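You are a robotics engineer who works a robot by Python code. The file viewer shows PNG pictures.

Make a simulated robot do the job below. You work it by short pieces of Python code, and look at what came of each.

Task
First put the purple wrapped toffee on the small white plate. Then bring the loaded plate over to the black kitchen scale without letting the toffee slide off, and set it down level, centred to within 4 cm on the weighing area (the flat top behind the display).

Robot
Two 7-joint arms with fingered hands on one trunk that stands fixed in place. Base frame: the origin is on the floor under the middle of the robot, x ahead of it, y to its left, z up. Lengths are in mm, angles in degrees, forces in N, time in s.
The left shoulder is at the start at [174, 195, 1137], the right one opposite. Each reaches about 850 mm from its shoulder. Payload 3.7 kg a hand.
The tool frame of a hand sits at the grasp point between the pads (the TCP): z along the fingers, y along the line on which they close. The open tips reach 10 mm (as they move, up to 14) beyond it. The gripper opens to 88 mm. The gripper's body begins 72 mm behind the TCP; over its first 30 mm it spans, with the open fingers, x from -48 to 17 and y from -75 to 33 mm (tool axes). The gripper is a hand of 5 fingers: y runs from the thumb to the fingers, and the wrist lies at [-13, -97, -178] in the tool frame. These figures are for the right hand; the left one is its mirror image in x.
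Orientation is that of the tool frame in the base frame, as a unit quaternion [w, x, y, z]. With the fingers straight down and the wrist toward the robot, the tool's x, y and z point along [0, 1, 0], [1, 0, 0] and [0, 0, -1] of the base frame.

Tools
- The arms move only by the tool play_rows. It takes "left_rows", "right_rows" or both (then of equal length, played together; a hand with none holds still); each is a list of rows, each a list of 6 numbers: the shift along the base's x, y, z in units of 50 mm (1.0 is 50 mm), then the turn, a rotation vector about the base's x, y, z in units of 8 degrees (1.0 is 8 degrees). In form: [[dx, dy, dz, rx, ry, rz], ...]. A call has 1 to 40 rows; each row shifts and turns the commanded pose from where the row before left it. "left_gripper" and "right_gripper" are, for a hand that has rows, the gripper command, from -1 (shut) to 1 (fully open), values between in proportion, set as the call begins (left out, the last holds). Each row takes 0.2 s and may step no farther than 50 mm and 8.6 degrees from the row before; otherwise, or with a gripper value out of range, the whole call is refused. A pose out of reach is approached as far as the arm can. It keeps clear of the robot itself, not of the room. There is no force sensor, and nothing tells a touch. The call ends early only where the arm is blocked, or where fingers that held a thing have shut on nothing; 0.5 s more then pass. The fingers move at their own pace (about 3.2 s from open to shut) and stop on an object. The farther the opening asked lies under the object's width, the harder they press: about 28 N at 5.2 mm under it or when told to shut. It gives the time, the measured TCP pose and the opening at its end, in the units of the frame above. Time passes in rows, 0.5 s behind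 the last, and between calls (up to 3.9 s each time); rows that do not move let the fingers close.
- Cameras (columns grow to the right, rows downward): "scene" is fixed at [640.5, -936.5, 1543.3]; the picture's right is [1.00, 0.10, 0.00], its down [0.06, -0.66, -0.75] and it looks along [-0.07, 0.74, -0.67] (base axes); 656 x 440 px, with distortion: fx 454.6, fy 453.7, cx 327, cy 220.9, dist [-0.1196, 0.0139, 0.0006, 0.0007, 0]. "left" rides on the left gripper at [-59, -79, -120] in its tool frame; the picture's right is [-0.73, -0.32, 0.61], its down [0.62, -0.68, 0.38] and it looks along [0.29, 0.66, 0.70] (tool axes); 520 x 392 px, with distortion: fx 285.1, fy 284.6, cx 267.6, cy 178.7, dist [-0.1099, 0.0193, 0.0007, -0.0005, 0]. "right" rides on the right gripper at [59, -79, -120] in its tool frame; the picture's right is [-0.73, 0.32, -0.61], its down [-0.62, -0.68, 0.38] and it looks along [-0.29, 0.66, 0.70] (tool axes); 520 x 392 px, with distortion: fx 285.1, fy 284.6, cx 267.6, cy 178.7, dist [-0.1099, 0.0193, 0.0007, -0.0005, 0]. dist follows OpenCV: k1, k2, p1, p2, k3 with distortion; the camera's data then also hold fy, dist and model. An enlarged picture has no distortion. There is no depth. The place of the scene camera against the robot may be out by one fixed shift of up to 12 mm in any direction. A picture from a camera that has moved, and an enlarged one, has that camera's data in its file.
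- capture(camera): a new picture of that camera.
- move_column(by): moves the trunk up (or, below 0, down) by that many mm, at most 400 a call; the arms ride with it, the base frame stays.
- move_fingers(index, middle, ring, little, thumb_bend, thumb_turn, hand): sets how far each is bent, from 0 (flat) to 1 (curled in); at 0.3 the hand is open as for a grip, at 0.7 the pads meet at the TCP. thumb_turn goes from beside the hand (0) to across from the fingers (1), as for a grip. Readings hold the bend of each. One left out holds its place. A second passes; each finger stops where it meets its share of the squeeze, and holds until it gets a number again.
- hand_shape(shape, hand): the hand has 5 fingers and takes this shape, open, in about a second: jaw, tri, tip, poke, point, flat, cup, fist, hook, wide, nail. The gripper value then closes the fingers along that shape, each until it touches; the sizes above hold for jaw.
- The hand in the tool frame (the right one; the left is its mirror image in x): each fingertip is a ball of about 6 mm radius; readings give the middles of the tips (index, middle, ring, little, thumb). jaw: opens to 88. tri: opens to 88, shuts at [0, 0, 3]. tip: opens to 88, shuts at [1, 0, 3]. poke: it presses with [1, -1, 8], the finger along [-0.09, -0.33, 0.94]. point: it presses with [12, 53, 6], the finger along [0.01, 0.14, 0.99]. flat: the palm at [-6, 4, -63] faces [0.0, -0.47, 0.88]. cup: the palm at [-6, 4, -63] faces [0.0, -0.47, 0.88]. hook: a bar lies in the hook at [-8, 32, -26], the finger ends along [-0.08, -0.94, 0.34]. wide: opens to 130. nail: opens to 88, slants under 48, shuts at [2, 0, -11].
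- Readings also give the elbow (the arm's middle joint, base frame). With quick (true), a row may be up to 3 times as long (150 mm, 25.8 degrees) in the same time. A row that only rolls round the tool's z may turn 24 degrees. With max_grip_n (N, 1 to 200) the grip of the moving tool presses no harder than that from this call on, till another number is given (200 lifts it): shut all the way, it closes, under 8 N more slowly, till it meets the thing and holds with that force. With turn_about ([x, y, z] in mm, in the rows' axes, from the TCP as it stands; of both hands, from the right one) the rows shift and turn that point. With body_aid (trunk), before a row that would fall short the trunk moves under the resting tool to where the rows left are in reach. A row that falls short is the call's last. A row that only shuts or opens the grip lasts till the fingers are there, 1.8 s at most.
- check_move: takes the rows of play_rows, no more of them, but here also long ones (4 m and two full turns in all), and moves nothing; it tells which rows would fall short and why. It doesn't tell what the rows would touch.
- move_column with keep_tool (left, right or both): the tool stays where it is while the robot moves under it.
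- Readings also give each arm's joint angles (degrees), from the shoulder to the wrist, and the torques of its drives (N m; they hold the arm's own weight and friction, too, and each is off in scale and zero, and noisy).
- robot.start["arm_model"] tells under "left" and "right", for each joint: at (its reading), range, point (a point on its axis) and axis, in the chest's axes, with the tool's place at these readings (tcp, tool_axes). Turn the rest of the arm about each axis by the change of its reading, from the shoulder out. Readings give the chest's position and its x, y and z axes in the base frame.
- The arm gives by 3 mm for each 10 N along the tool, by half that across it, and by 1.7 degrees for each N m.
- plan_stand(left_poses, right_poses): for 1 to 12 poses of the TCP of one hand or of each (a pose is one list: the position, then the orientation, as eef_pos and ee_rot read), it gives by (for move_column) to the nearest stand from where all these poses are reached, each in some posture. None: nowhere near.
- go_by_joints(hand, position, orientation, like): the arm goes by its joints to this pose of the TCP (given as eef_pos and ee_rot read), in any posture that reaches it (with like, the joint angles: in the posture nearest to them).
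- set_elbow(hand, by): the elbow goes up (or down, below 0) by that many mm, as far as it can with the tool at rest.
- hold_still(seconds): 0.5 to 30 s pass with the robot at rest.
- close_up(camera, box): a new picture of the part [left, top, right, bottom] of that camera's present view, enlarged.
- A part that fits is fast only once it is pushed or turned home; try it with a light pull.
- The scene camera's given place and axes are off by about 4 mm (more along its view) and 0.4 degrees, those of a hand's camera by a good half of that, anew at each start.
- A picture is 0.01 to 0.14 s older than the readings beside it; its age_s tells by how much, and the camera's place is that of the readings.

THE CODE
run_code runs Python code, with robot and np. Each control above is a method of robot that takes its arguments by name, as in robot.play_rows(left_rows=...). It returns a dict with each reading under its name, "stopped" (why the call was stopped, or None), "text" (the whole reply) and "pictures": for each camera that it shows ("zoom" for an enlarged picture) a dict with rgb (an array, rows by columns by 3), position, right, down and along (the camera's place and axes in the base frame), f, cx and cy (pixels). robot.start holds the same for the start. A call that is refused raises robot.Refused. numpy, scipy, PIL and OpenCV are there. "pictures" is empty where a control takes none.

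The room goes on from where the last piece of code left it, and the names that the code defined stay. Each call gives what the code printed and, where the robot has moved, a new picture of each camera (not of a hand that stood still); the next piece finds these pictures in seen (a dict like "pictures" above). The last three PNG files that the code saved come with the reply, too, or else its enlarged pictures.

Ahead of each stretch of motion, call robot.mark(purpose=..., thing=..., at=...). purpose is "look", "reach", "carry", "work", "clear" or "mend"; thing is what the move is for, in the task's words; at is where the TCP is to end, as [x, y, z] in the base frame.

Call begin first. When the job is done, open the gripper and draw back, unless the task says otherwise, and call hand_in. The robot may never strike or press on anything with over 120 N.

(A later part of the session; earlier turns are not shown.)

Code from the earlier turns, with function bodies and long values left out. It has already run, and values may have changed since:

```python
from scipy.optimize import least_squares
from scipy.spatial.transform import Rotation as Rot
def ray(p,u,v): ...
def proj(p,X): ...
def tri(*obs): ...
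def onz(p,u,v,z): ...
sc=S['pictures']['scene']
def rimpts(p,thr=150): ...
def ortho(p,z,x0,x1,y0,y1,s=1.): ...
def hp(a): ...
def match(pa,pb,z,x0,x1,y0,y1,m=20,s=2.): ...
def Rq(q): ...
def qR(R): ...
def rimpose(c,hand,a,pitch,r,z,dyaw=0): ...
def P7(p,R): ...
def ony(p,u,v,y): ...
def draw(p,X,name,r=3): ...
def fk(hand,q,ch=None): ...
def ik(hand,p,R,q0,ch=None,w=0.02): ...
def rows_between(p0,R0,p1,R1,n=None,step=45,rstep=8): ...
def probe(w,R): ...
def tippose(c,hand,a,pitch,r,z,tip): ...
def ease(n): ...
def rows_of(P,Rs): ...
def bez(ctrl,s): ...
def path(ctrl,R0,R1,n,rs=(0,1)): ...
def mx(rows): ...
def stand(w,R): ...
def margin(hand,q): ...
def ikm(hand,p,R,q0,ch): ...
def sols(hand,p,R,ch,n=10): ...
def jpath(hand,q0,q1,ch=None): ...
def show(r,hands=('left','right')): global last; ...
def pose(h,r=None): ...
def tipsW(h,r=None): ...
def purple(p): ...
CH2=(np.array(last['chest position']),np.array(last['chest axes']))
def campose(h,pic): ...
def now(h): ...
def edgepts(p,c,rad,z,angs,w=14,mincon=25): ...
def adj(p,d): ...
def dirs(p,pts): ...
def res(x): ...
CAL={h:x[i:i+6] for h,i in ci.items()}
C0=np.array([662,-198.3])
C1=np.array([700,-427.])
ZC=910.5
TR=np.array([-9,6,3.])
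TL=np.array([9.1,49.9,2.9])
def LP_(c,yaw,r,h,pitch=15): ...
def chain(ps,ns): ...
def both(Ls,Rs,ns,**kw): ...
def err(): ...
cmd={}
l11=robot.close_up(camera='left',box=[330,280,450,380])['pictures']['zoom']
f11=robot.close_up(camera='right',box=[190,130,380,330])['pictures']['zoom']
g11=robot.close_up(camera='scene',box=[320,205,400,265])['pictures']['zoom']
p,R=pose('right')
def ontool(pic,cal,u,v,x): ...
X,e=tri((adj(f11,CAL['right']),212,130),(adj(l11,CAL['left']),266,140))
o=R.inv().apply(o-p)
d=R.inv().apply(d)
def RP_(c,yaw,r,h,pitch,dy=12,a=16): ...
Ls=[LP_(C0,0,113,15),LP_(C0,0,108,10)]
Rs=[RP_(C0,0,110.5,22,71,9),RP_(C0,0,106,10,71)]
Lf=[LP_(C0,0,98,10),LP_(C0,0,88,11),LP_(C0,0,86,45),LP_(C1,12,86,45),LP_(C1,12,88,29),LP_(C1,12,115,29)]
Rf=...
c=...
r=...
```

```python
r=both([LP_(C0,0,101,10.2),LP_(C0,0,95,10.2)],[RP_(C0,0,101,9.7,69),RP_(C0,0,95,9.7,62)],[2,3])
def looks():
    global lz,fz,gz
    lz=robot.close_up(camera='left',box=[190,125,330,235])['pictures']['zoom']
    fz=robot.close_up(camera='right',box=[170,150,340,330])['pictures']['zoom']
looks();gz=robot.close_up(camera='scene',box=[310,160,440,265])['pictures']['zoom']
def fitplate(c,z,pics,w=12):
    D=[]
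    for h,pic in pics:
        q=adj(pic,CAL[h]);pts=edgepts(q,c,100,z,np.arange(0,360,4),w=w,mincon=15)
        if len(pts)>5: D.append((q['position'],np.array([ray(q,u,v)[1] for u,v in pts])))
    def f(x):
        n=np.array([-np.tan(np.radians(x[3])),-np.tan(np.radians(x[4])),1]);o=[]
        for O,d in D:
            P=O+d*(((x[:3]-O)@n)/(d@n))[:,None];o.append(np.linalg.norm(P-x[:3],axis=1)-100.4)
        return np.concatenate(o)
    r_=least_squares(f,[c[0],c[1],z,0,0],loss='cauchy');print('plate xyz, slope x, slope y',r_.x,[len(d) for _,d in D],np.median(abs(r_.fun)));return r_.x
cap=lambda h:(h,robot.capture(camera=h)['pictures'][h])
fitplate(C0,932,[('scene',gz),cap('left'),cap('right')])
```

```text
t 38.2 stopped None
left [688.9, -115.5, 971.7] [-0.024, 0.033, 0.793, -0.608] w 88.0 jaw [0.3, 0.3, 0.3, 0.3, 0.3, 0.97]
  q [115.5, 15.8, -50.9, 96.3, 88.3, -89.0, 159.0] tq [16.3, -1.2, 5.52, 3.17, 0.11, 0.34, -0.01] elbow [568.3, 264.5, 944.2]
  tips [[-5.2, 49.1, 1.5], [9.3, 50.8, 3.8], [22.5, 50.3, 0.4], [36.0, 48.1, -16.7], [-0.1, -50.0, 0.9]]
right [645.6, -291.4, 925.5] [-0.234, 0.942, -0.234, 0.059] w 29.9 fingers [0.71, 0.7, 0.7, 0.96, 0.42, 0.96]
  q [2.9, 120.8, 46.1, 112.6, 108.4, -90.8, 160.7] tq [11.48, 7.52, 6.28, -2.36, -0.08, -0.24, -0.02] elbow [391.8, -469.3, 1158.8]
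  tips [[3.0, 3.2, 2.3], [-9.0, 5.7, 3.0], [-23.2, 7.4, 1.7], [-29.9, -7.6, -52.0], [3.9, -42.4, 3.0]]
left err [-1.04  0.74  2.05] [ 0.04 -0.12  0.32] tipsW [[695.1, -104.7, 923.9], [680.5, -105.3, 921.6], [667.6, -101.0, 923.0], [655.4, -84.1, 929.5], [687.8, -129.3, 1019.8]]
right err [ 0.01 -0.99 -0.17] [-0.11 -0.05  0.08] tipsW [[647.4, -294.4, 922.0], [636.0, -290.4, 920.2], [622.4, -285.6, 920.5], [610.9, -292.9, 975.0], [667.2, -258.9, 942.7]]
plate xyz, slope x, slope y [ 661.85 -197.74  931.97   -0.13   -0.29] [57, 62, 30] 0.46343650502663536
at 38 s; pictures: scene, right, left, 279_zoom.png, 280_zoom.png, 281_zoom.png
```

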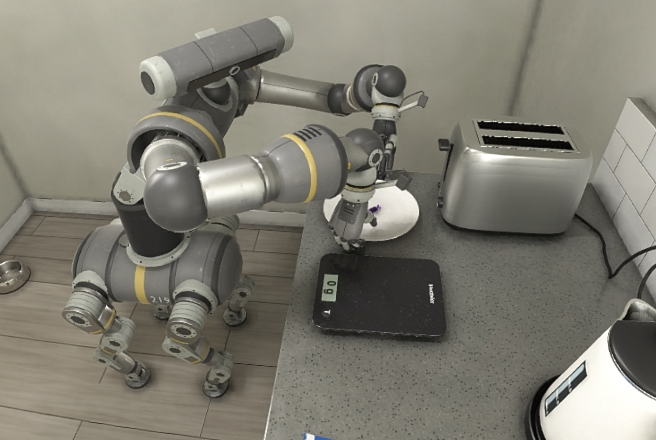

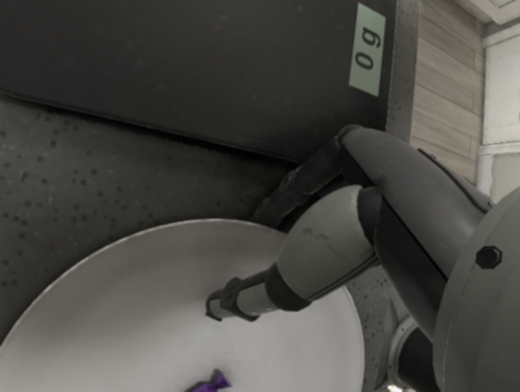

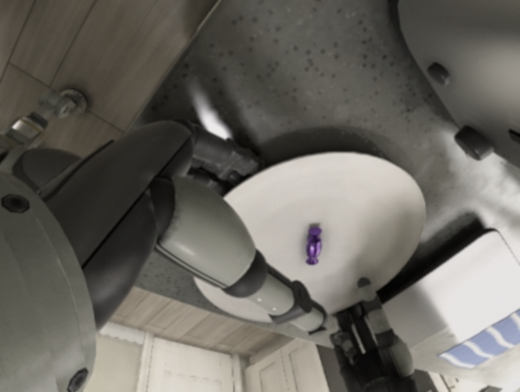

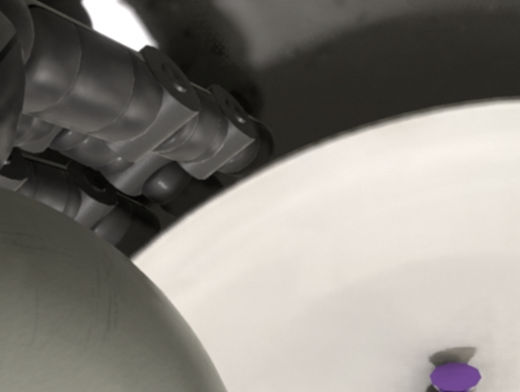

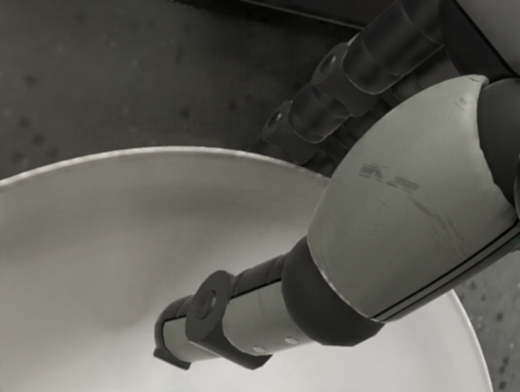

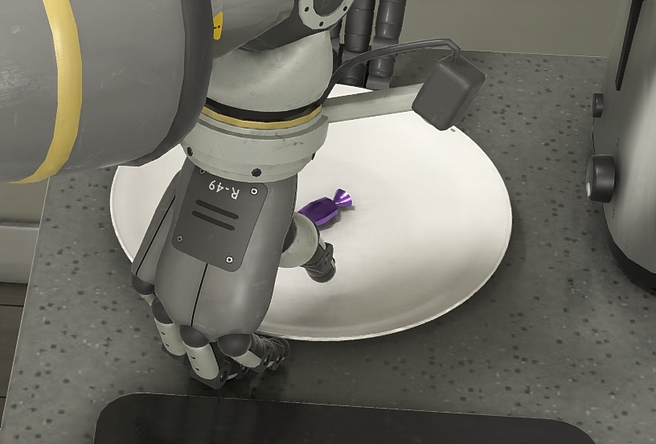

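```python
r=both([LP_(C0,0,86.5,10.4)],[RP_(C0,0,85.5,11,50)],[5])
looks();gz=robot.close_up(camera='scene',box=[310,160,440,265])['pictures']['zoom']
PL=fitplate(C0,934,[('scene',gz),cap('left'),cap('right')])
for h in ('left','right'): print(h,np.linalg.norm(tipsW(h)[:,:2]-PL[:2],axis=1))
```

```text
t 39.7 stopped None
left [686.0, -121.9, 971.4] [-0.022, 0.033, 0.796, -0.604] w 87.7 jaw [0.29, 0.29, 0.3, 0.3, 0.3, 0.97]
  q [115.9, 14.8, -51.4, 95.9, 87.8, -89.1, 159.6] tq [15.44, -3.87, 4.62, 3.56, 0.69, 0.83, -0.04] elbow [571.1, 256.5, 947.7]
  tips [[-4.8, 50.3, 2.4], [9.4, 50.4, 2.5], [23.7, 50.8, 0.1], [36.0, 48.1, -16.7], [-0.1, -50.0, 0.9]]
right [647.3, -283.6, 927.7] [-0.33, 0.913, -0.227, 0.082] w 33.2 fingers [0.7, 0.7, 0.7, 0.96, 0.42, 0.96]
  q [3.8, 113.7, 47.3, 114.7, 109.2, -84.3, 158.5] tq [10.0, 7.93, 6.87, -1.35, 0.46, 0.77, 0.01] elbow [366.9, -493.6, 1132.8]
  tips [[4.9, 6.3, 2.8], [-9.0, 5.7, 3.0], [-22.3, 5.9, -0.8], [-29.9, -7.6, -52.0], [3.9, -42.4, 3.0]]
left err [-2.17  2.66  1.55] [ 0.6  -0.33  0.46] tipsW [[691.9, -111.1, 922.3], [677.8, -110.0, 922.1], [663.7, -106.5, 922.3], [652.6, -90.1, 929.4], [684.7, -136.2, 1019.3]]
right err [-0.33 -1.24  0.05] [-0.22  0.12  0.08] tipsW [[650.2, -288.6, 921.5], [638.2, -281.6, 921.7], [625.2, -277.6, 924.5], [608.1, -293.8, 972.5], [666.9, -254.9, 952.5]]
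plate xyz, slope x, slope y [ 662.18 -201.21  936.09   -2.52   -1.01] [55, 56, 36] 0.7145525612404242
left [ 94.88  92.54  94.72 111.52  68.8 ]
right [ 88.21  83.89  84.87 107.23  53.9 ]
at 41 s; pictures: scene, right, left, 286_zoom.png, 287_zoom.png, 288_zoom.png
```

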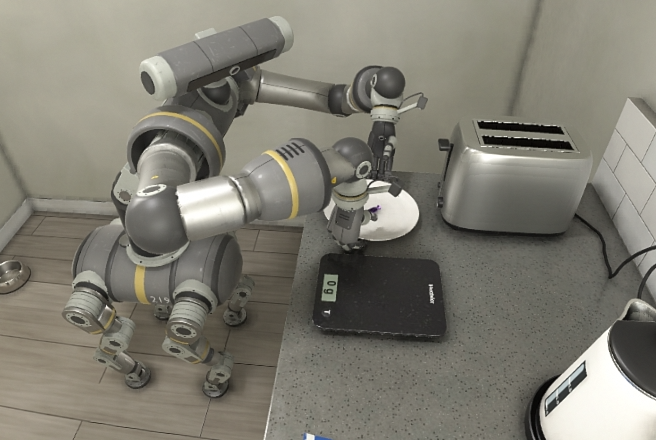

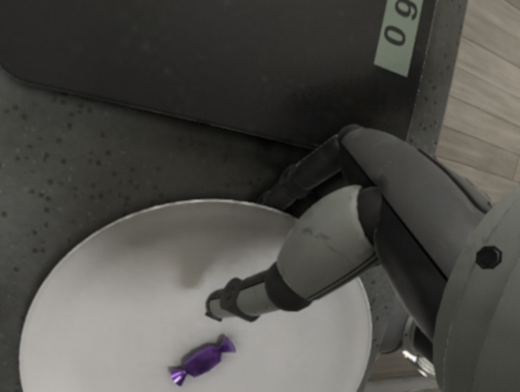

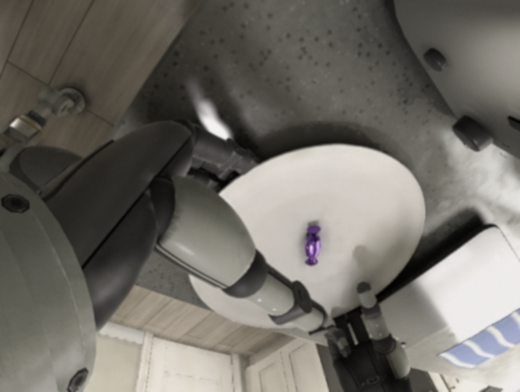

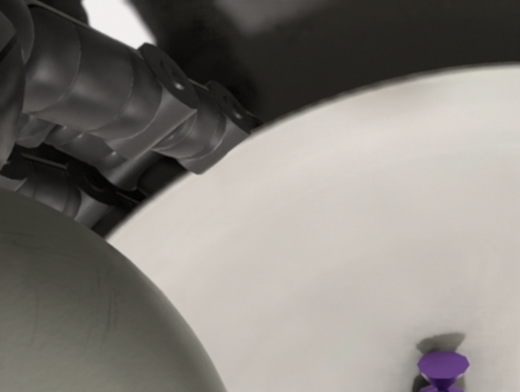

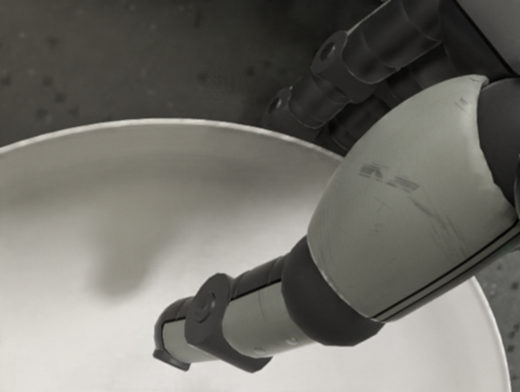

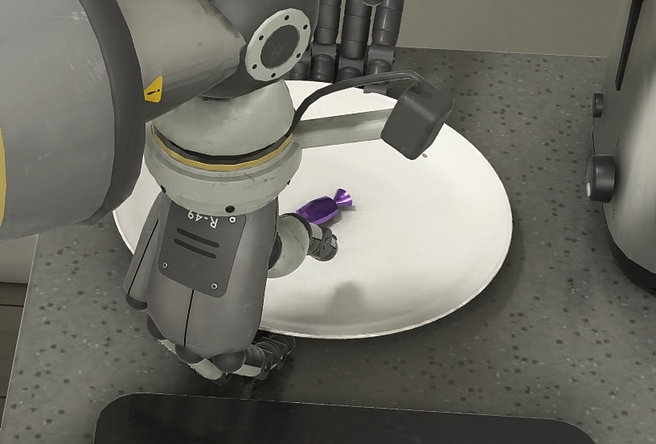

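```python
r=robot.move_fingers(thumb_bend=0.68,thumb_turn=1.0,hand='right');show(r);err()
lz=robot.close_up(camera='left',box=[300,270,420,370])['pictures']['zoom']
fz=robot.close_up(camera='right',box=[170,150,340,330])['pictures']['zoom']
gz=robot.close_up(camera='scene',box=[310,160,440,265])['pictures']['zoom']
PL=fitplate(PL[:2],PL[2],[('scene',gz),cap('left'),cap('right')])
for h in ('left','right'): print(h,np.linalg.norm(tipsW(h)[:,:2]-PL[:2],axis=1))
```

```text
t 42.0 stopped None
left [685.8, -124.2, 970.6] [-0.024, 0.034, 0.793, -0.608] w 86.6 jaw [0.3, 0.3, 0.3, 0.3, 0.3, 0.97]
  q [115.6, 14.7, -51.3, 96.0, 87.7, -88.7, 159.6] tq [16.22, -1.23, 5.65, 3.52, 0.46, 0.36, -0.02] elbow [568.5, 256.3, 945.6]
  tips [[-5.9, 49.2, 2.3], [9.4, 49.9, 3.6], [23.7, 50.8, 0.1], [36.0, 48.1, -16.7], [-0.1, -50.0, 0.9]]
right [647.5, -283.9, 927.6] [-0.33, 0.912, -0.229, 0.082] w 2.0 fingers [0.7, 0.7, 0.68, 0.96, 0.68, 1.0]
  q [3.8, 113.5, 47.3, 114.7, 109.3, -84.2, 158.6] tq [10.32, 8.08, 6.17, -1.25, 0.07, 0.24, 0.02] elbow [366.9, -493.6, 1132.8]
  tips [[6.6, 6.1, 3.1], [-10.3, 6.7, 3.4], [-24.3, 6.6, 1.7], [-29.9, -7.6, -52.0], [-1.0, -9.8, 3.1]]
left err [-2.37  0.36  0.75] [ 0.04 -0.19  0.23] tipsW [[692.7, -114.2, 922.5], [677.4, -114.0, 921.4], [663.4, -109.2, 921.4], [652.4, -92.7, 928.4], [684.6, -138.0, 1018.7]]
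right err [-0.13 -1.54 -0.05] [-0.17  0.19 -0.16] tipsW [[652.0, -289.4, 921.3], [637.0, -281.7, 920.7], [624.2, -275.9, 922.1], [608.3, -294.0, 972.5], [651.1, -275.0, 931.5]]
plate xyz, slope x, slope y [ 660.94 -203.15  935.34   -2.8    -1.36] [50, 67, 36] 0.41936639908870177
left [ 94.45  90.66  93.98 110.78  69.32]
right [ 86.71  82.12  81.5  105.    72.52]
at 42 s; pictures: scene, right, 293_zoom.png, 294_zoom.png, 295_zoom.png
```

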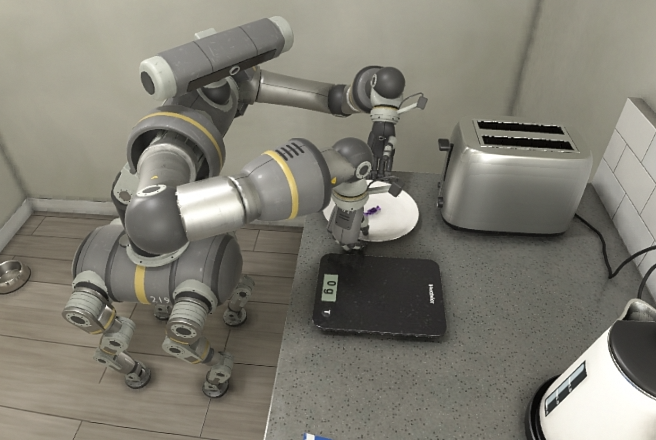

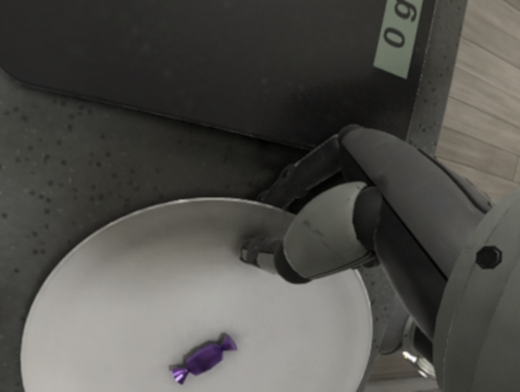

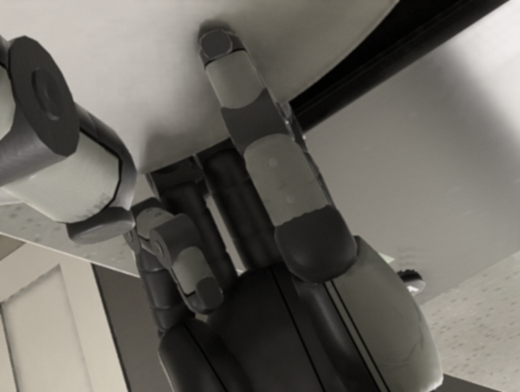

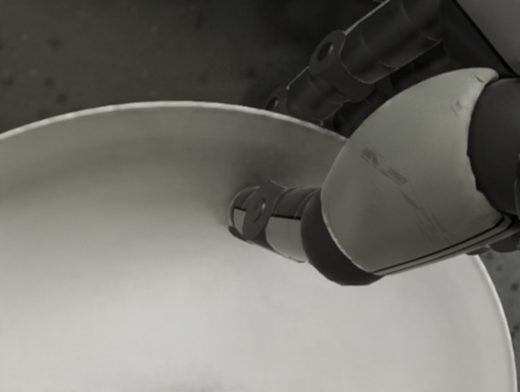

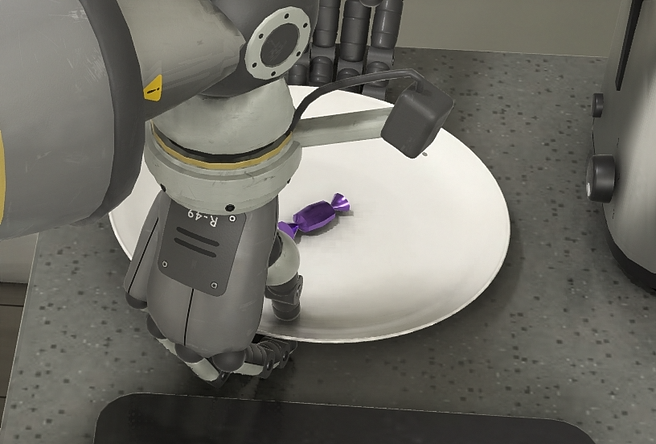

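```python
PC=np.array([661,-203,925.])
def moved(ps,d,yaw=0,roll=0):
    Q=Rot.from_euler('z',yaw,degrees=True)*Rot.from_euler('y',roll,degrees=True)
    return PC+np.array(d)+Q.apply(ps[0]-PC),Q*ps[1]
Lg=LP_(C0,0,77.5,11,7);Rg=RP_(C0,0,85.5,11,50)
L1=[moved(LP_(C0,0,84,10.6,13),[0,0,6],0,-1),moved(Lg,[0,0,18],0,-2.5)];R1=[moved(Rg,[0,0,6],0,-1),moved(Rg,[0,0,18],0,-2.5)]
D1=np.array([700-661,-431+203,0.])
ok=[]
for yaw in (8,12,16):
    ws=[([0,0,45],0),(D1+[0,0,45],yaw),(D1+[0,0,17],yaw)]
    c=robot.check_move(left_rows=chain([cmd['left']]+L1+[moved(Lg,d,y,-2.5) for d,y in ws],[2,4,3,18,3]),right_rows=chain([cmd['right']]+R1+[moved(Rg,d,y,-2.5) for d,y in ws],[2,4,3,18,3]));print(yaw,c['text']);ok.append('every row is in reach' in c['text'])
if any(ok):
    robot.mark(purpose='carry',thing='small white plate with the toffee',at=[float(v) for v in moved(Rg,D1+[0,0,17],12,-2.5)[0].round()])
    r=both(L1,R1,[2,4])
    looks();gz=robot.close_up(camera='scene',box=[310,155,440,260])['pictures']['zoom']
    PL=fitplate(PL[:2],PL[2]+19,[('scene',gz),cap('left'),cap('right')])
    for h in ('left','right'): print(h,np.linalg.norm(tipsW(h)[:,:2]-PL[:2],axis=1))
```

```text
8 every row is in reach
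left fingertips at the last pose, as now bent (base frame): [[719.0, -347.0, 941.0], [705.0, -349.0, 939.0], [691.0, -346.0, 938.0], [677.0, -332.0, 942.0], [710.0, -359.0, 1039.0]]
right fingertips at the last pose, as now bent (base frame): [[704.0, -516.0, 938.0], [689.0, -511.0, 937.0], [674.0, -506.0, 938.0], [659.0, -528.0, 986.0], [701.0, -502.0, 948.0]]
12 every row is in reach
left fingertips at the last pose, as now bent (base frame): [[713.0, -347.0, 941.0], [699.0, -349.0, 939.0], [685.0, -348.0, 938.0], [670.0, -334.0, 942.0], [705.0, -359.0, 1039.0]]
right fingertips at the last pose, as now bent (base frame): [[709.0, -516.0, 938.0], [694.0, -511.0, 937.0], [679.0, -508.0, 938.0], [666.0, -531.0, 986.0], [706.0, -502.0, 948.0]]
16 every row is in reach
left fingertips at the last pose, as now bent (base frame): [[705.0, -346.0, 941.0], [692.0, -350.0, 939.0], [678.0, -349.0, 938.0], [662.0, -337.0, 942.0], [698.0, -359.0, 1039.0]]
right fingertips at the last pose, as now bent (base frame): [[715.0, -515.0, 938.0], [699.0, -512.0, 937.0], [685.0, -510.0, 938.0], [673.0, -533.0, 986.0], [710.0, -502.0, 948.0]]
t 43.7 stopped None
left [682.2, -126.5, 990.5] [-0.011, 0.047, 0.749, -0.661] w 84.4 jaw [0.32, 0.31, 0.3, 0.3, 0.29, 0.97]
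  q [112.8, 15.7, -47.9, 99.3, 87.7, -83.8, 158.3] tq [17.15, -1.42, 7.37, 3.76, 0.27, 0.9, -0.06] elbow [567.5, 264.9, 931.7]
  tips [[-5.9, 49.2, 2.3], [9.1, 49.1, 3.1], [23.7, 50.8, 0.1], [36.0, 48.1, -16.7], [-0.1, -50.0, 0.9]]
right [647.6, -283.8, 943.2] [-0.338, 0.909, -0.222, 0.1] w 0.9 fingers [0.7, 0.7, 0.7, 0.96, 0.65, 1.0]
  q [6.0, 112.8, 48.1, 115.3, 109.2, -84.7, 158.8] tq [10.04, 9.11, 7.04, -1.98, -0.05, 0.21, 0.0] elbow [359.9, -493.0, 1134.2]
  tips [[4.8, 5.0, 3.0], [-8.7, 5.1, 2.3], [-22.9, 6.2, 0.0], [-29.9, -7.6, -52.0], [-0.8, -10.6, 2.4]]
left err [-2.65 -0.02  0.03] [ 0.02 -0.13  0.13] tipsW [[690.6, -123.3, 941.7], [675.6, -122.8, 941.0], [661.4, -118.4, 939.1], [650.4, -101.1, 943.3], [679.4, -133.5, 1039.9]]
right err [ 0.07 -1.44 -1.87] [ 0.25  0.31 -0.11] tipsW [[651.1, -287.7, 937.8], [639.0, -281.8, 937.8], [625.3, -277.2, 938.4], [606.5, -294.2, 986.3], [651.3, -274.9, 948.4]]
plate xyz, slope x, slope y [ 659.49 -210.61  951.56   -0.33    0.2 ] [38, 54, 27] 0.4139531945436943
left [ 92.69  89.28  92.23 109.89  79.64]
right [77.54 74.08 74.85 98.97 64.81]
at 44 s; pictures: scene, right, left, 303_zoom.png, 304_zoom.png, 305_zoom.png
```

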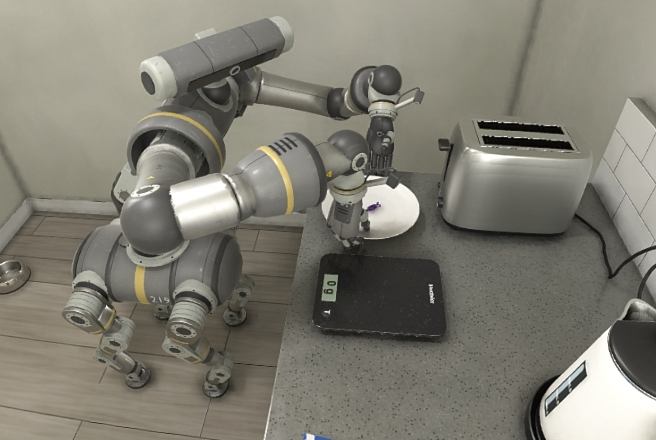

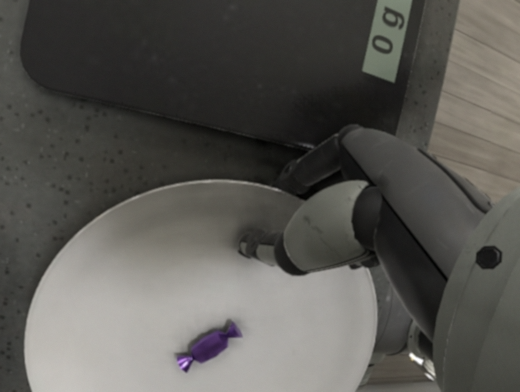

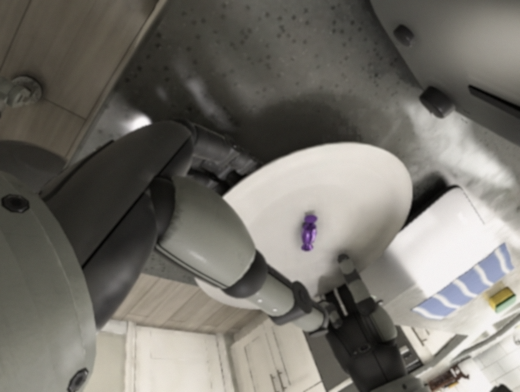

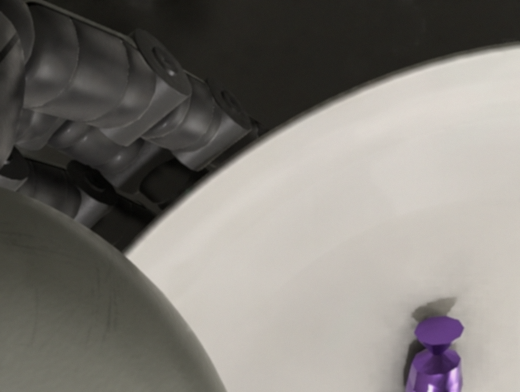

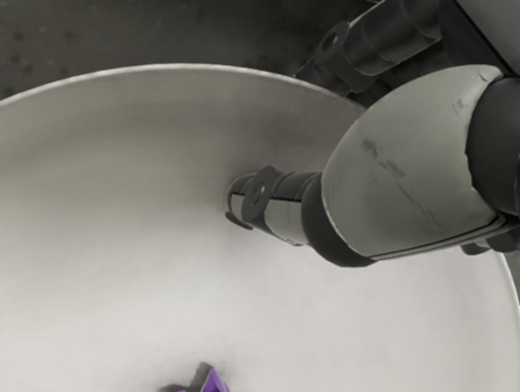

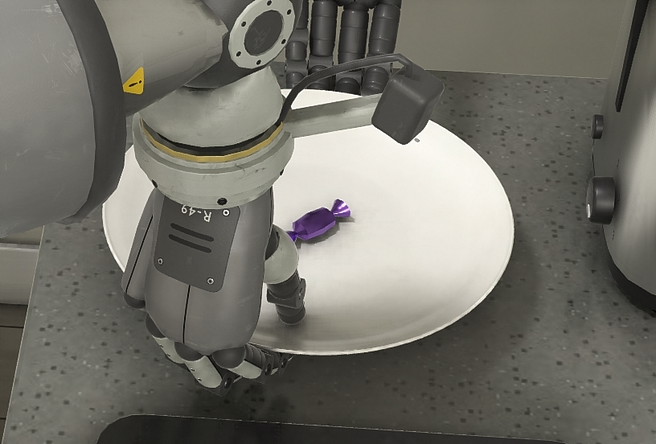

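```python
r=robot.move_fingers(thumb_bend=0.71,hand='right');show(r);err()
looks();gz=robot.close_up(camera='scene',box=[310,155,440,260])['pictures']['zoom']
PL=fitplate(PL[:2],PL[2],[('scene',gz),cap('left'),cap('right')])
for h in ('left','right'): print(h,np.linalg.norm(tipsW(h)[:,:2]-PL[:2],axis=1))
```

```text
t 45.4 stopped None
left [683.2, -125.6, 989.6] [-0.012, 0.047, 0.749, -0.66] w 84.3 jaw [0.37, 0.3, 0.3, 0.3, 0.3, 0.97]
  q [112.7, 15.7, -47.9, 99.2, 87.7, -83.9, 158.2] tq [17.51, -0.9, 7.24, 3.87, 0.46, 0.92, -0.09] elbow [567.5, 264.9, 931.7]
  tips [[-5.7, 41.1, 4.0], [9.6, 49.3, 4.1], [23.7, 50.8, 0.1], [36.0, 48.1, -16.7], [-0.1, -50.0, 0.9]]
right [647.7, -283.9, 942.8] [-0.338, 0.909, -0.222, 0.1] w 0.0 fingers [0.66, 0.68, 0.67, 0.96, 0.71, 1.0]
  q [5.9, 112.8, 48.0, 115.3, 109.2, -84.7, 158.8] tq [10.49, 8.61, 7.23, -1.94, 0.03, 0.25, -0.07] elbow [359.2, -491.4, 1135.6]
  tips [[4.7, 8.6, 3.8], [-8.6, 8.0, 4.4], [-23.8, 9.0, 0.6], [-29.9, -7.6, -52.0], [-0.7, -5.1, 1.5]]
left err [-1.65  0.88 -0.87] [ 0.12 -0.05  0.05] tipsW [[690.8, -125.0, 948.6], [676.0, -122.7, 939.8], [662.4, -117.4, 938.2], [651.3, -100.0, 942.5], [680.5, -132.7, 1039.0]]
right err [ 0.17 -1.54 -2.27] [ 0.25  0.31 -0.11] tipsW [[650.2, -289.7, 934.4], [638.9, -282.7, 933.9], [623.9, -278.4, 935.7], [606.6, -294.3, 985.9], [649.3, -279.3, 945.0]]
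plate xyz, slope x, slope y [ 660.24 -212.43  954.16   -3.52    2.08] [64, 43, 40] 0.41275442984834854
left [ 92.61  91.1   95.05 112.78  82.26]
right [77.92 73.44 75.32 97.88 67.76]
at 45 s; pictures: scene, right, 310_zoom.png, 311_zoom.png, 312_zoom.png
```

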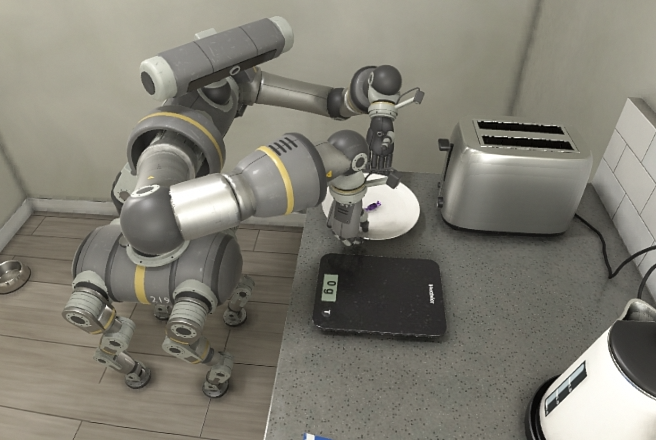

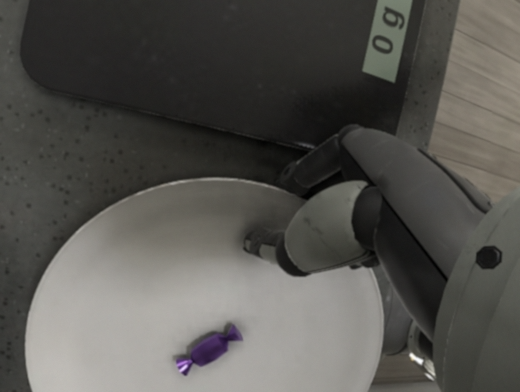

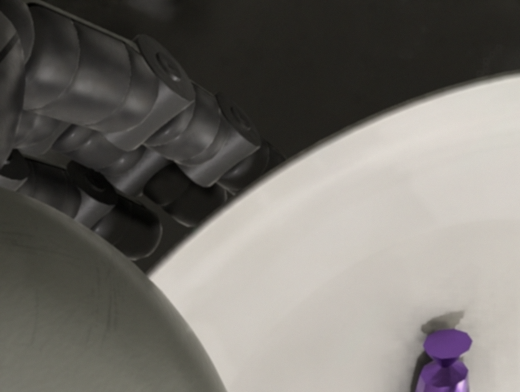

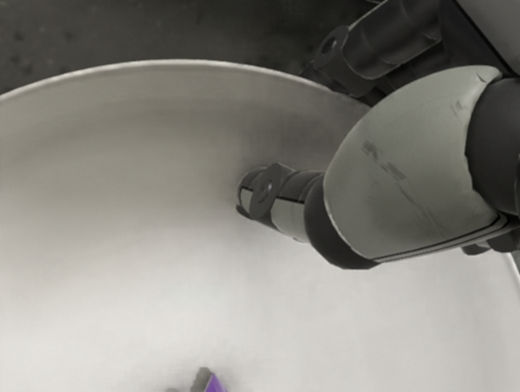

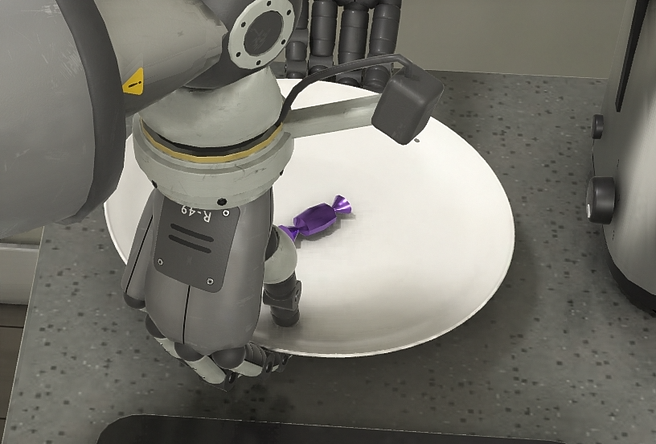

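```python
Lg=LP_(C0,0,73.5,7,7)
r=both([moved(Lg,[1,-6,42],0,-4.5)],[moved(Rg,[1,-6,42],0,-4.5)],[5])
def check(c,z,box):
    global PL,gz
    looks();gz=robot.close_up(camera='scene',box=box)['pictures']['zoom']
    PL=fitplate(c,z,[('scene',gz),cap('left'),cap('right')])
    for h in ('left','right'): print(h,'r',np.linalg.norm(tipsW(h)[:,:2]-PL[:2],axis=1))
check(PL[:2]+[1,-7],PL[2]+22,[310,150,440,255])
```

```text
t 46.9 stopped None
left [682.2, -135.1, 1009.9] [0.003, 0.056, 0.75, -0.659] w 84.8 jaw [0.35, 0.3, 0.3, 0.3, 0.3, 0.97]
  q [116.1, 14.6, -48.6, 98.7, 87.5, -83.6, 159.6] tq [18.13, -2.12, 7.39, 4.27, 0.57, 1.1, -0.07] elbow [567.8, 257.0, 946.6]
  tips [[-5.3, 44.6, 3.6], [9.6, 49.3, 4.1], [23.7, 50.8, 0.1], [36.0, 48.1, -16.7], [-0.1, -50.0, 0.9]]
right [649.2, -289.0, 968.5] [-0.341, 0.908, -0.214, 0.114] w 0.0 fingers [0.69, 0.71, 0.68, 0.96, 0.69, 1.0]
  q [8.8, 112.1, 49.0, 114.5, 109.8, -86.8, 157.8] tq [10.85, 9.75, 7.5, -1.95, 0.2, 0.53, -0.02] elbow [352.7, -493.1, 1138.1]
  tips [[4.5, 6.5, 2.6], [-11.6, 3.1, 3.1], [-23.7, 8.2, 1.0], [-29.9, -7.6, -52.0], [0.2, -6.5, 2.5]]
left err [-1.47  1.29 -1.32] [ 0.18 -0.02  0.42] tipsW [[691.1, -133.5, 965.8], [676.7, -132.2, 959.9], [663.1, -126.9, 957.8], [651.8, -109.7, 961.7], [677.8, -142.3, 1059.2]]
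right err [ 0.74 -0.64 -0.1 ] [0.15 0.45 0.2 ] tipsW [[652.1, -294.0, 962.5], [639.1, -283.9, 963.4], [626.1, -282.9, 960.8], [606.8, -299.6, 1010.3], [652.3, -283.3, 971.0]]
plate xyz, slope x, slope y [ 662.27 -215.82  979.02   -6.14    2.04] [51, 39, 35] 0.4745898524560488
left r [ 87.22  84.85  88.92 106.63  75.14]
right r [ 78.84  71.92  76.21 100.48  68.22]
at 47 s; pictures: scene, right, left, 317_zoom.png, 318_zoom.png, 319_zoom.png
```

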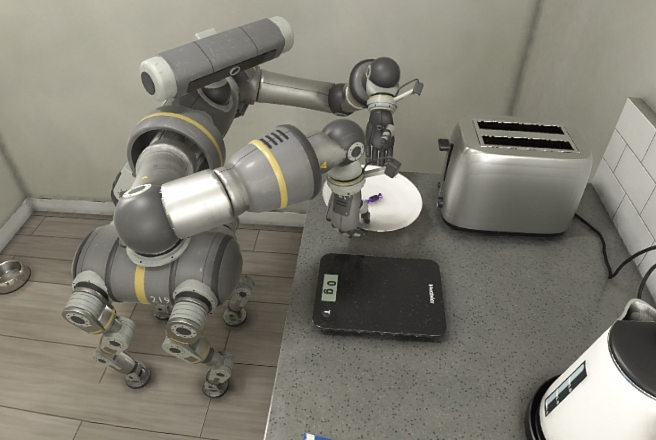

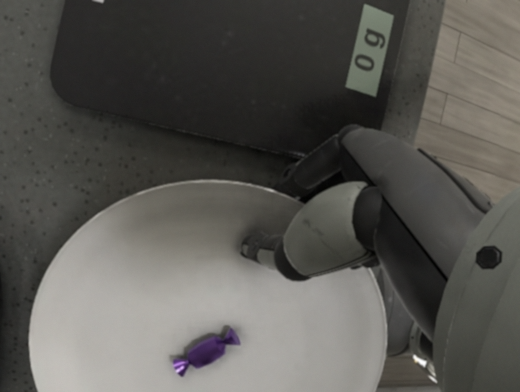

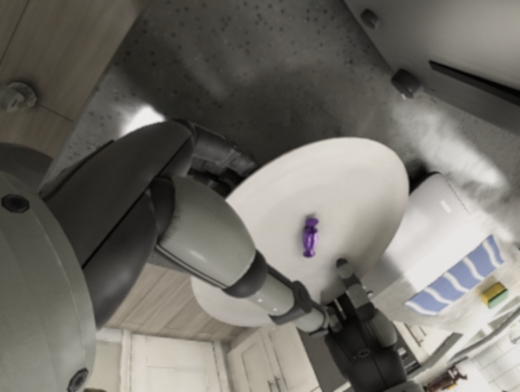

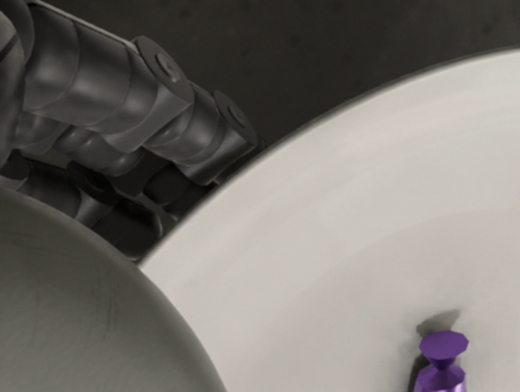

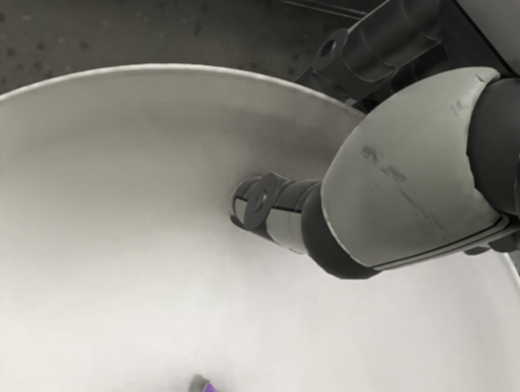

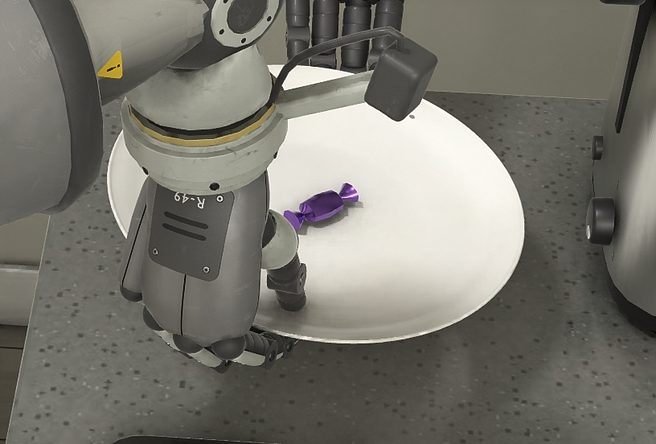

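```python
def tweak(ps,about,rv,d=(0,0,0)):
    Q=Rot.from_rotvec(np.radians(rv));a=ps[0]+ps[1].apply(about)
    return a+np.array(d)+Q.apply(ps[0]-a),Q*ps[1]
def rigid(ps,c,d,yaw):
    Q=Rot.from_euler('z',yaw,degrees=True);return c+np.array(d)+Q.apply(ps[0]-c),Q*ps[1]
Lc,Rc=cmd['left'],cmd['right'];Pc=PL[:3].copy()
DD=np.array([700-Pc[0],-427-Pc[1],0])
def way(s,k,dz):
    L=rigid(tweak(Lc,TL,[0,0,0],[0,0,-4*k]),Pc,DD*s+[0,0,dz],12*s)
    R_=rigid(tweak(Rc,[-3,0,3],[0,-5*k,0]),Pc,DD*s+[0,0,dz],12*s)
    return L,R_
e=ease(9);W1=[way(0.42*s,s,6*s) for s in e[1:]]
e2=ease(12);W2=[way(0.42+0.58*s,1,6-6*s) for s in e2[1:]]+[way(1,1,-12),way(1,1,-25)]
W=W1+W2
lr=chain([Lc]+[w[0] for w in W],[1]*len(W));rr=chain([Rc]+[w[1] for w in W],[1]*len(W));print(mx(lr),mx(rr))
c=robot.check_move(left_rows=lr,right_rows=rr);print(c['text'])
def box_of(c):
    u,v=proj(sc,c)[0];return [int(u-72),int(v-52),int(u+72),int(v+60)]
if 'every row is in reach' in c['text']:
    r=both([w[0] for w in W1],[w[1] for w in W1],[1]*len(W1))
    ce=Pc+0.42*DD+[0,0,4];check(ce[:2],ce[2],box_of(ce));print(ce)
```

```text
(np.float64(13.4), np.float64(0.8)) (np.float64(13.9), np.float64(1.0))
every row is in reach
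left fingertips at the last pose, as now bent (base frame): [[711.0, -341.0, 939.0], [697.0, -343.0, 932.0], [683.0, -341.0, 930.0], [668.0, -327.0, 934.0], [699.0, -353.0, 1032.0]]
right fingertips at the last pose, as now bent (base frame): [[707.0, -506.0, 937.0], [692.0, -500.0, 937.0], [679.0, -500.0, 934.0], [659.0, -522.0, 981.0], [704.0, -496.0, 947.0]]
t 49.2 stopped None
left [690.2, -224.3, 1014.3] [0.031, 0.025, 0.749, -0.661] w 85.1 jaw [0.37, 0.3, 0.3, 0.3, 0.3, 0.97]
  q [119.7, 2.4, -53.3, 89.6, 78.5, -79.0, 166.5] tq [17.95, -1.74, 7.71, 4.16, 0.17, 0.98, -0.1] elbow [579.7, 183.0, 962.9]
  tips [[-4.9, 41.4, 3.7], [9.6, 49.3, 4.1], [23.7, 50.8, 0.1], [36.0, 48.1, -16.7], [-0.1, -50.0, 0.9]]
right [671.2, -379.5, 974.3] [-0.358, 0.909, -0.162, 0.14] w 0.0 fingers [0.69, 0.71, 0.68, 0.96, 0.69, 1.0]
  q [10.0, 104.1, 48.7, 103.6, 104.0, -89.4, 137.0] tq [10.03, 11.23, 7.33, -1.09, -0.05, 0.35, 0.01] elbow [327.0, -514.5, 1100.9]
  tips [[4.5, 6.5, 2.6], [-10.8, 3.6, 3.5], [-23.7, 8.2, 1.0], [-29.9, -7.6, -52.0], [-0.3, -8.1, 1.4]]
left err [-2.25 -0.79  1.08] [-0.26 -0.08  0.16] tipsW [[698.4, -222.8, 973.3], [684.6, -222.3, 964.3], [670.6, -218.2, 962.2], [657.9, -201.9, 965.9], [686.4, -231.4, 1063.7]]
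right err [ 0.68 -1.49 -0.42] [ 0.31  0.32 -0.17] tipsW [[675.0, -384.2, 968.6], [662.0, -375.6, 967.8], [648.5, -375.2, 964.6], [626.3, -393.9, 1012.1], [673.0, -372.9, 978.9]]
plate xyz, slope x, slope y [ 678.04 -305.46  985.08   -1.88    0.44] [51, 55, 48] 0.5302760493475418
left r [ 85.13  83.42  87.58 105.5   74.53]
right r [ 78.8   71.95  75.74 102.46  67.63]
[ 678.11 -304.51  983.02]
at 49 s; pictures: scene, right, left, 325_zoom.png, 326_zoom.png, 327_zoom.png
```

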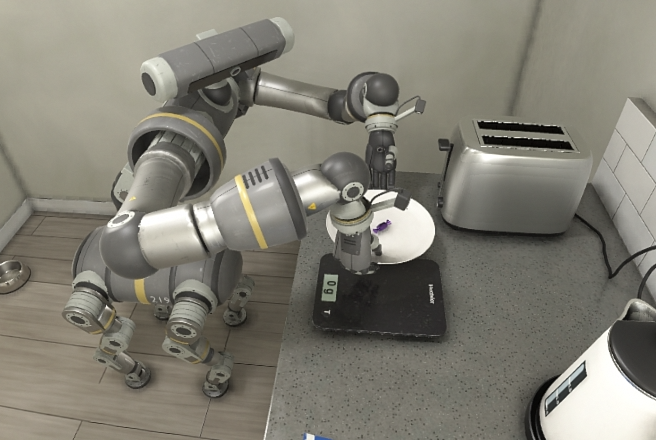

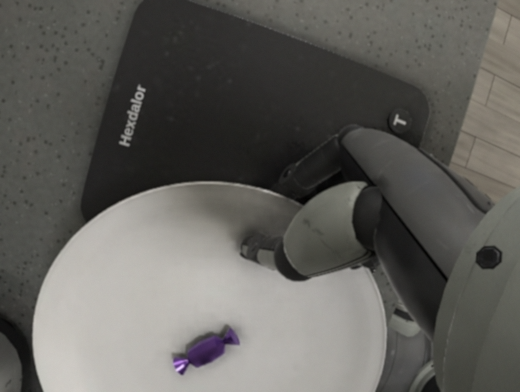

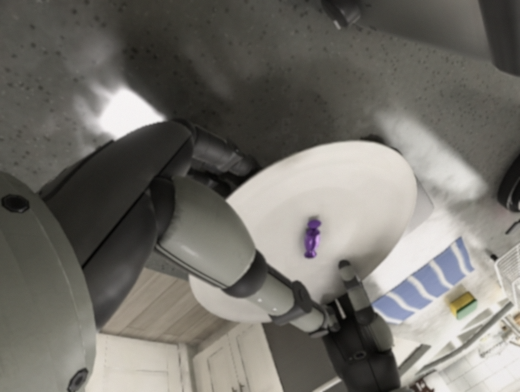

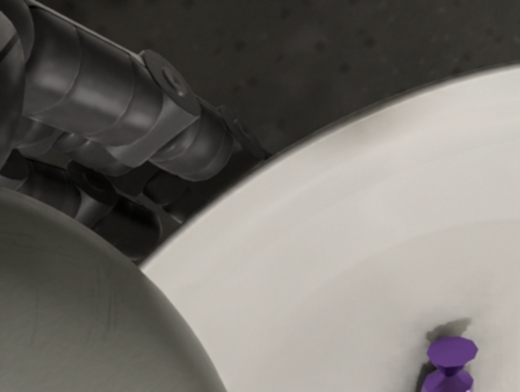

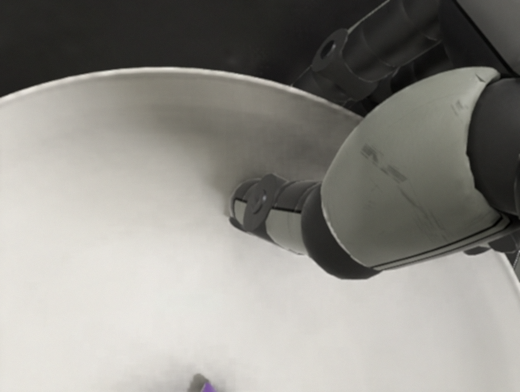

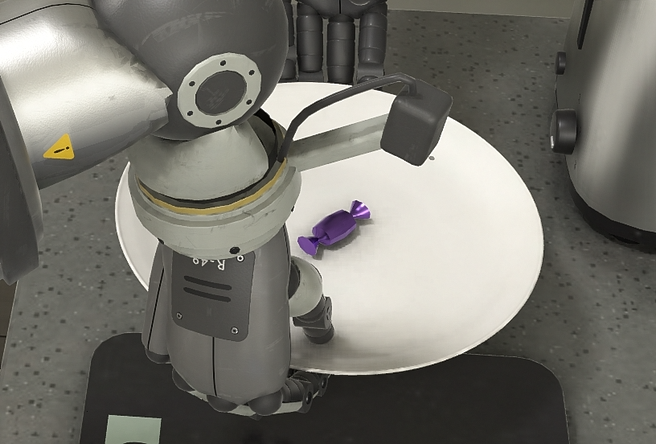

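```python
Lc,Rc=cmd['left'],cmd['right'];Pc=PL[:3].copy()
DD=np.array([701-Pc[0],-414-Pc[1],0])
def way(s,dz,yaw):
    return rigid(Lc,Pc,DD*s+[0,0,dz],yaw*s),rigid(Rc,Pc,DD*s+[0,0,dz],yaw*s)
good=[]
for yaw in (-3,0,3,7):
    W=[way(s,-10*s*s,yaw) for s in ease(12)[1:]]+[way(1,-22,yaw),way(1,-36,yaw)]
    lr=chain([Lc]+[w[0] for w in W],[1]*len(W));rr=chain([Rc]+[w[1] for w in W],[1]*len(W))
    c=robot.check_move(left_rows=lr,right_rows=rr);print(yaw,c['text'])
    q,e_=ik('left',*W[-1][0],np.array(last['left_joint angles']),CH2);print(q.round(),e_)
    q,e_=ik('right',*W[-1][1],np.array(last['right_joint angles']),CH2);print(q.round(),e_)
    if 'every row is in reach' in c['text']: good.append(yaw)
```

```text
-3 every row is in reach
left fingertips at the last pose, as now bent (base frame): [[725.0, -332.0, 936.0], [713.0, -330.0, 927.0], [699.0, -326.0, 925.0], [687.0, -310.0, 929.0], [713.0, -340.0, 1027.0]]
right fingertips at the last pose, as now bent (base frame): [[694.0, -492.0, 932.0], [681.0, -482.0, 933.0], [668.0, -481.0, 929.0], [644.0, -499.0, 976.0], [693.0, -480.0, 943.0]]
[123. -16. -57.  59.  77. -71. 151.] 0.010874238274761075
[  5. 102.  46.  87. 101. -86. 121.] 0.004885317282058209
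0 every row is in reach
left fingertips at the last pose, as now bent (base frame): [[721.0, -331.0, 936.0], [709.0, -330.0, 927.0], [695.0, -326.0, 925.0], [681.0, -310.0, 929.0], [709.0, -340.0, 1027.0]]
right fingertips at the last pose, as now bent (base frame): [[699.0, -493.0, 932.0], [685.0, -483.0, 933.0], [671.0, -483.0, 929.0], [649.0, -502.0, 976.0], [697.0, -481.0, 943.0]]
[122. -15. -58.  63.  75. -71. 157.] 0.007814647722256783
[  4. 103.  46.  85. 102. -86. 117.] 0.0062075728827460245
3 every row is in reach
left fingertips at the last pose, as now bent (base frame): [[716.0, -330.0, 936.0], [704.0, -329.0, 927.0], [690.0, -326.0, 925.0], [676.0, -311.0, 929.0], [705.0, -339.0, 1027.0]]
right fingertips at the last pose, as now bent (base frame): [[703.0, -492.0, 932.0], [688.0, -484.0, 933.0], [675.0, -484.0, 929.0], [654.0, -505.0, 976.0], [700.0, -481.0, 943.0]]
[122. -14. -59.  67.  72. -70. 163.] 0.005462599453285416
[  3. 104.  46.  83. 104. -85. 113.] 0.007588955692664568
7 every row is in reach
left fingertips at the last pose, as now bent (base frame): [[710.0, -329.0, 936.0], [698.0, -329.0, 927.0], [684.0, -327.0, 925.0], [669.0, -313.0, 929.0], [700.0, -339.0, 1027.0]]
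right fingertips at the last pose, as now bent (base frame): [[708.0, -492.0, 932.0], [693.0, -485.0, 933.0], [680.0, -486.0, 929.0], [660.0, -508.0, 976.0], [705.0, -481.0, 943.0]]
[121. -13. -60.  71.  68. -70. 170.] 0.003651545062774961
[  1. 106.  47.  80. 105. -85. 107.] 0.009510566323520321
at 49 s; pictures: scene
```

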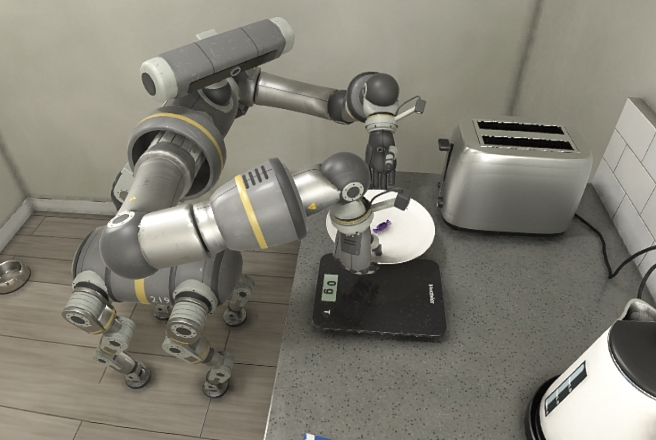

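```python
W=[way(s,-11*s*s,0) for s in ease(12)[1:]]
robot.mark(purpose='carry',thing='small white plate with the toffee',at=[float(v) for v in way(1,-25,0)[1][0].round()])
r=both([w[0] for w in W],[w[1] for w in W],[1]*len(W))
ce=Pc+DD+[0,0,-11];check(ce[:2],ce[2],box_of(ce));print(ce)
```

```text
t 52.2 stopped None
left [712.7, -333.2, 1003.2] [0.032, 0.024, 0.75, -0.661] w 85.6 jaw [0.37, 0.3, 0.3, 0.3, 0.3, 0.97]
  q [133.2, -10.7, -70.9, 63.6, 90.7, -62.0, 160.0] tq [18.84, -1.14, 8.14, 3.2, 0.2, 0.99, -0.06] elbow [573.9, 102.8, 1034.9]
  tips [[-4.9, 41.4, 3.7], [9.6, 49.3, 4.1], [23.7, 50.8, 0.1], [36.0, 48.1, -16.7], [-0.1, -50.0, 0.9]]
right [694.1, -488.4, 963.6] [-0.355, 0.911, -0.159, 0.141] w 0.0 fingers [0.67, 0.7, 0.68, 0.96, 0.7, 1.0]
  q [6.4, 104.3, 46.8, 83.1, 103.2, -88.8, 116.5] tq [10.74, 12.35, 7.53, -0.32, 0.16, 0.24, -0.04] elbow [332.9, -510.5, 1101.1]
  tips [[5.3, 7.8, 4.2], [-9.8, 7.2, 2.4], [-23.6, 6.8, 1.2], [-29.9, -7.6, -52.0], [0.5, -5.4, 3.2]]
left err [-2.72 -1.15  0.98] [-0.19 -0.09  0.32] tipsW [[720.9, -331.6, 962.2], [707.1, -331.1, 953.2], [693.1, -327.1, 951.1], [680.3, -310.8, 954.9], [708.9, -340.4, 1052.5]]
right err [ 0.61 -1.86 -0.12] [-0.15  0.18  0.09] tipsW [[699.0, -493.4, 956.0], [684.7, -488.2, 955.5], [671.8, -483.2, 954.7], [649.1, -502.7, 1001.4], [696.8, -482.9, 965.1]]
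plate xyz, slope x, slope y [ 699.82 -416.83  972.97   -0.39   -0.41] [54, 54, 46] 0.6478413473852385
left r [ 87.79  86.03  89.98 107.81  76.96]
right r [76.58 72.96 72.05 99.73 66.14]
[ 701.   -414.    974.08]
at 52 s; pictures: scene, right, left, 337_zoom.png, 338_zoom.png, 339_zoom.png
```

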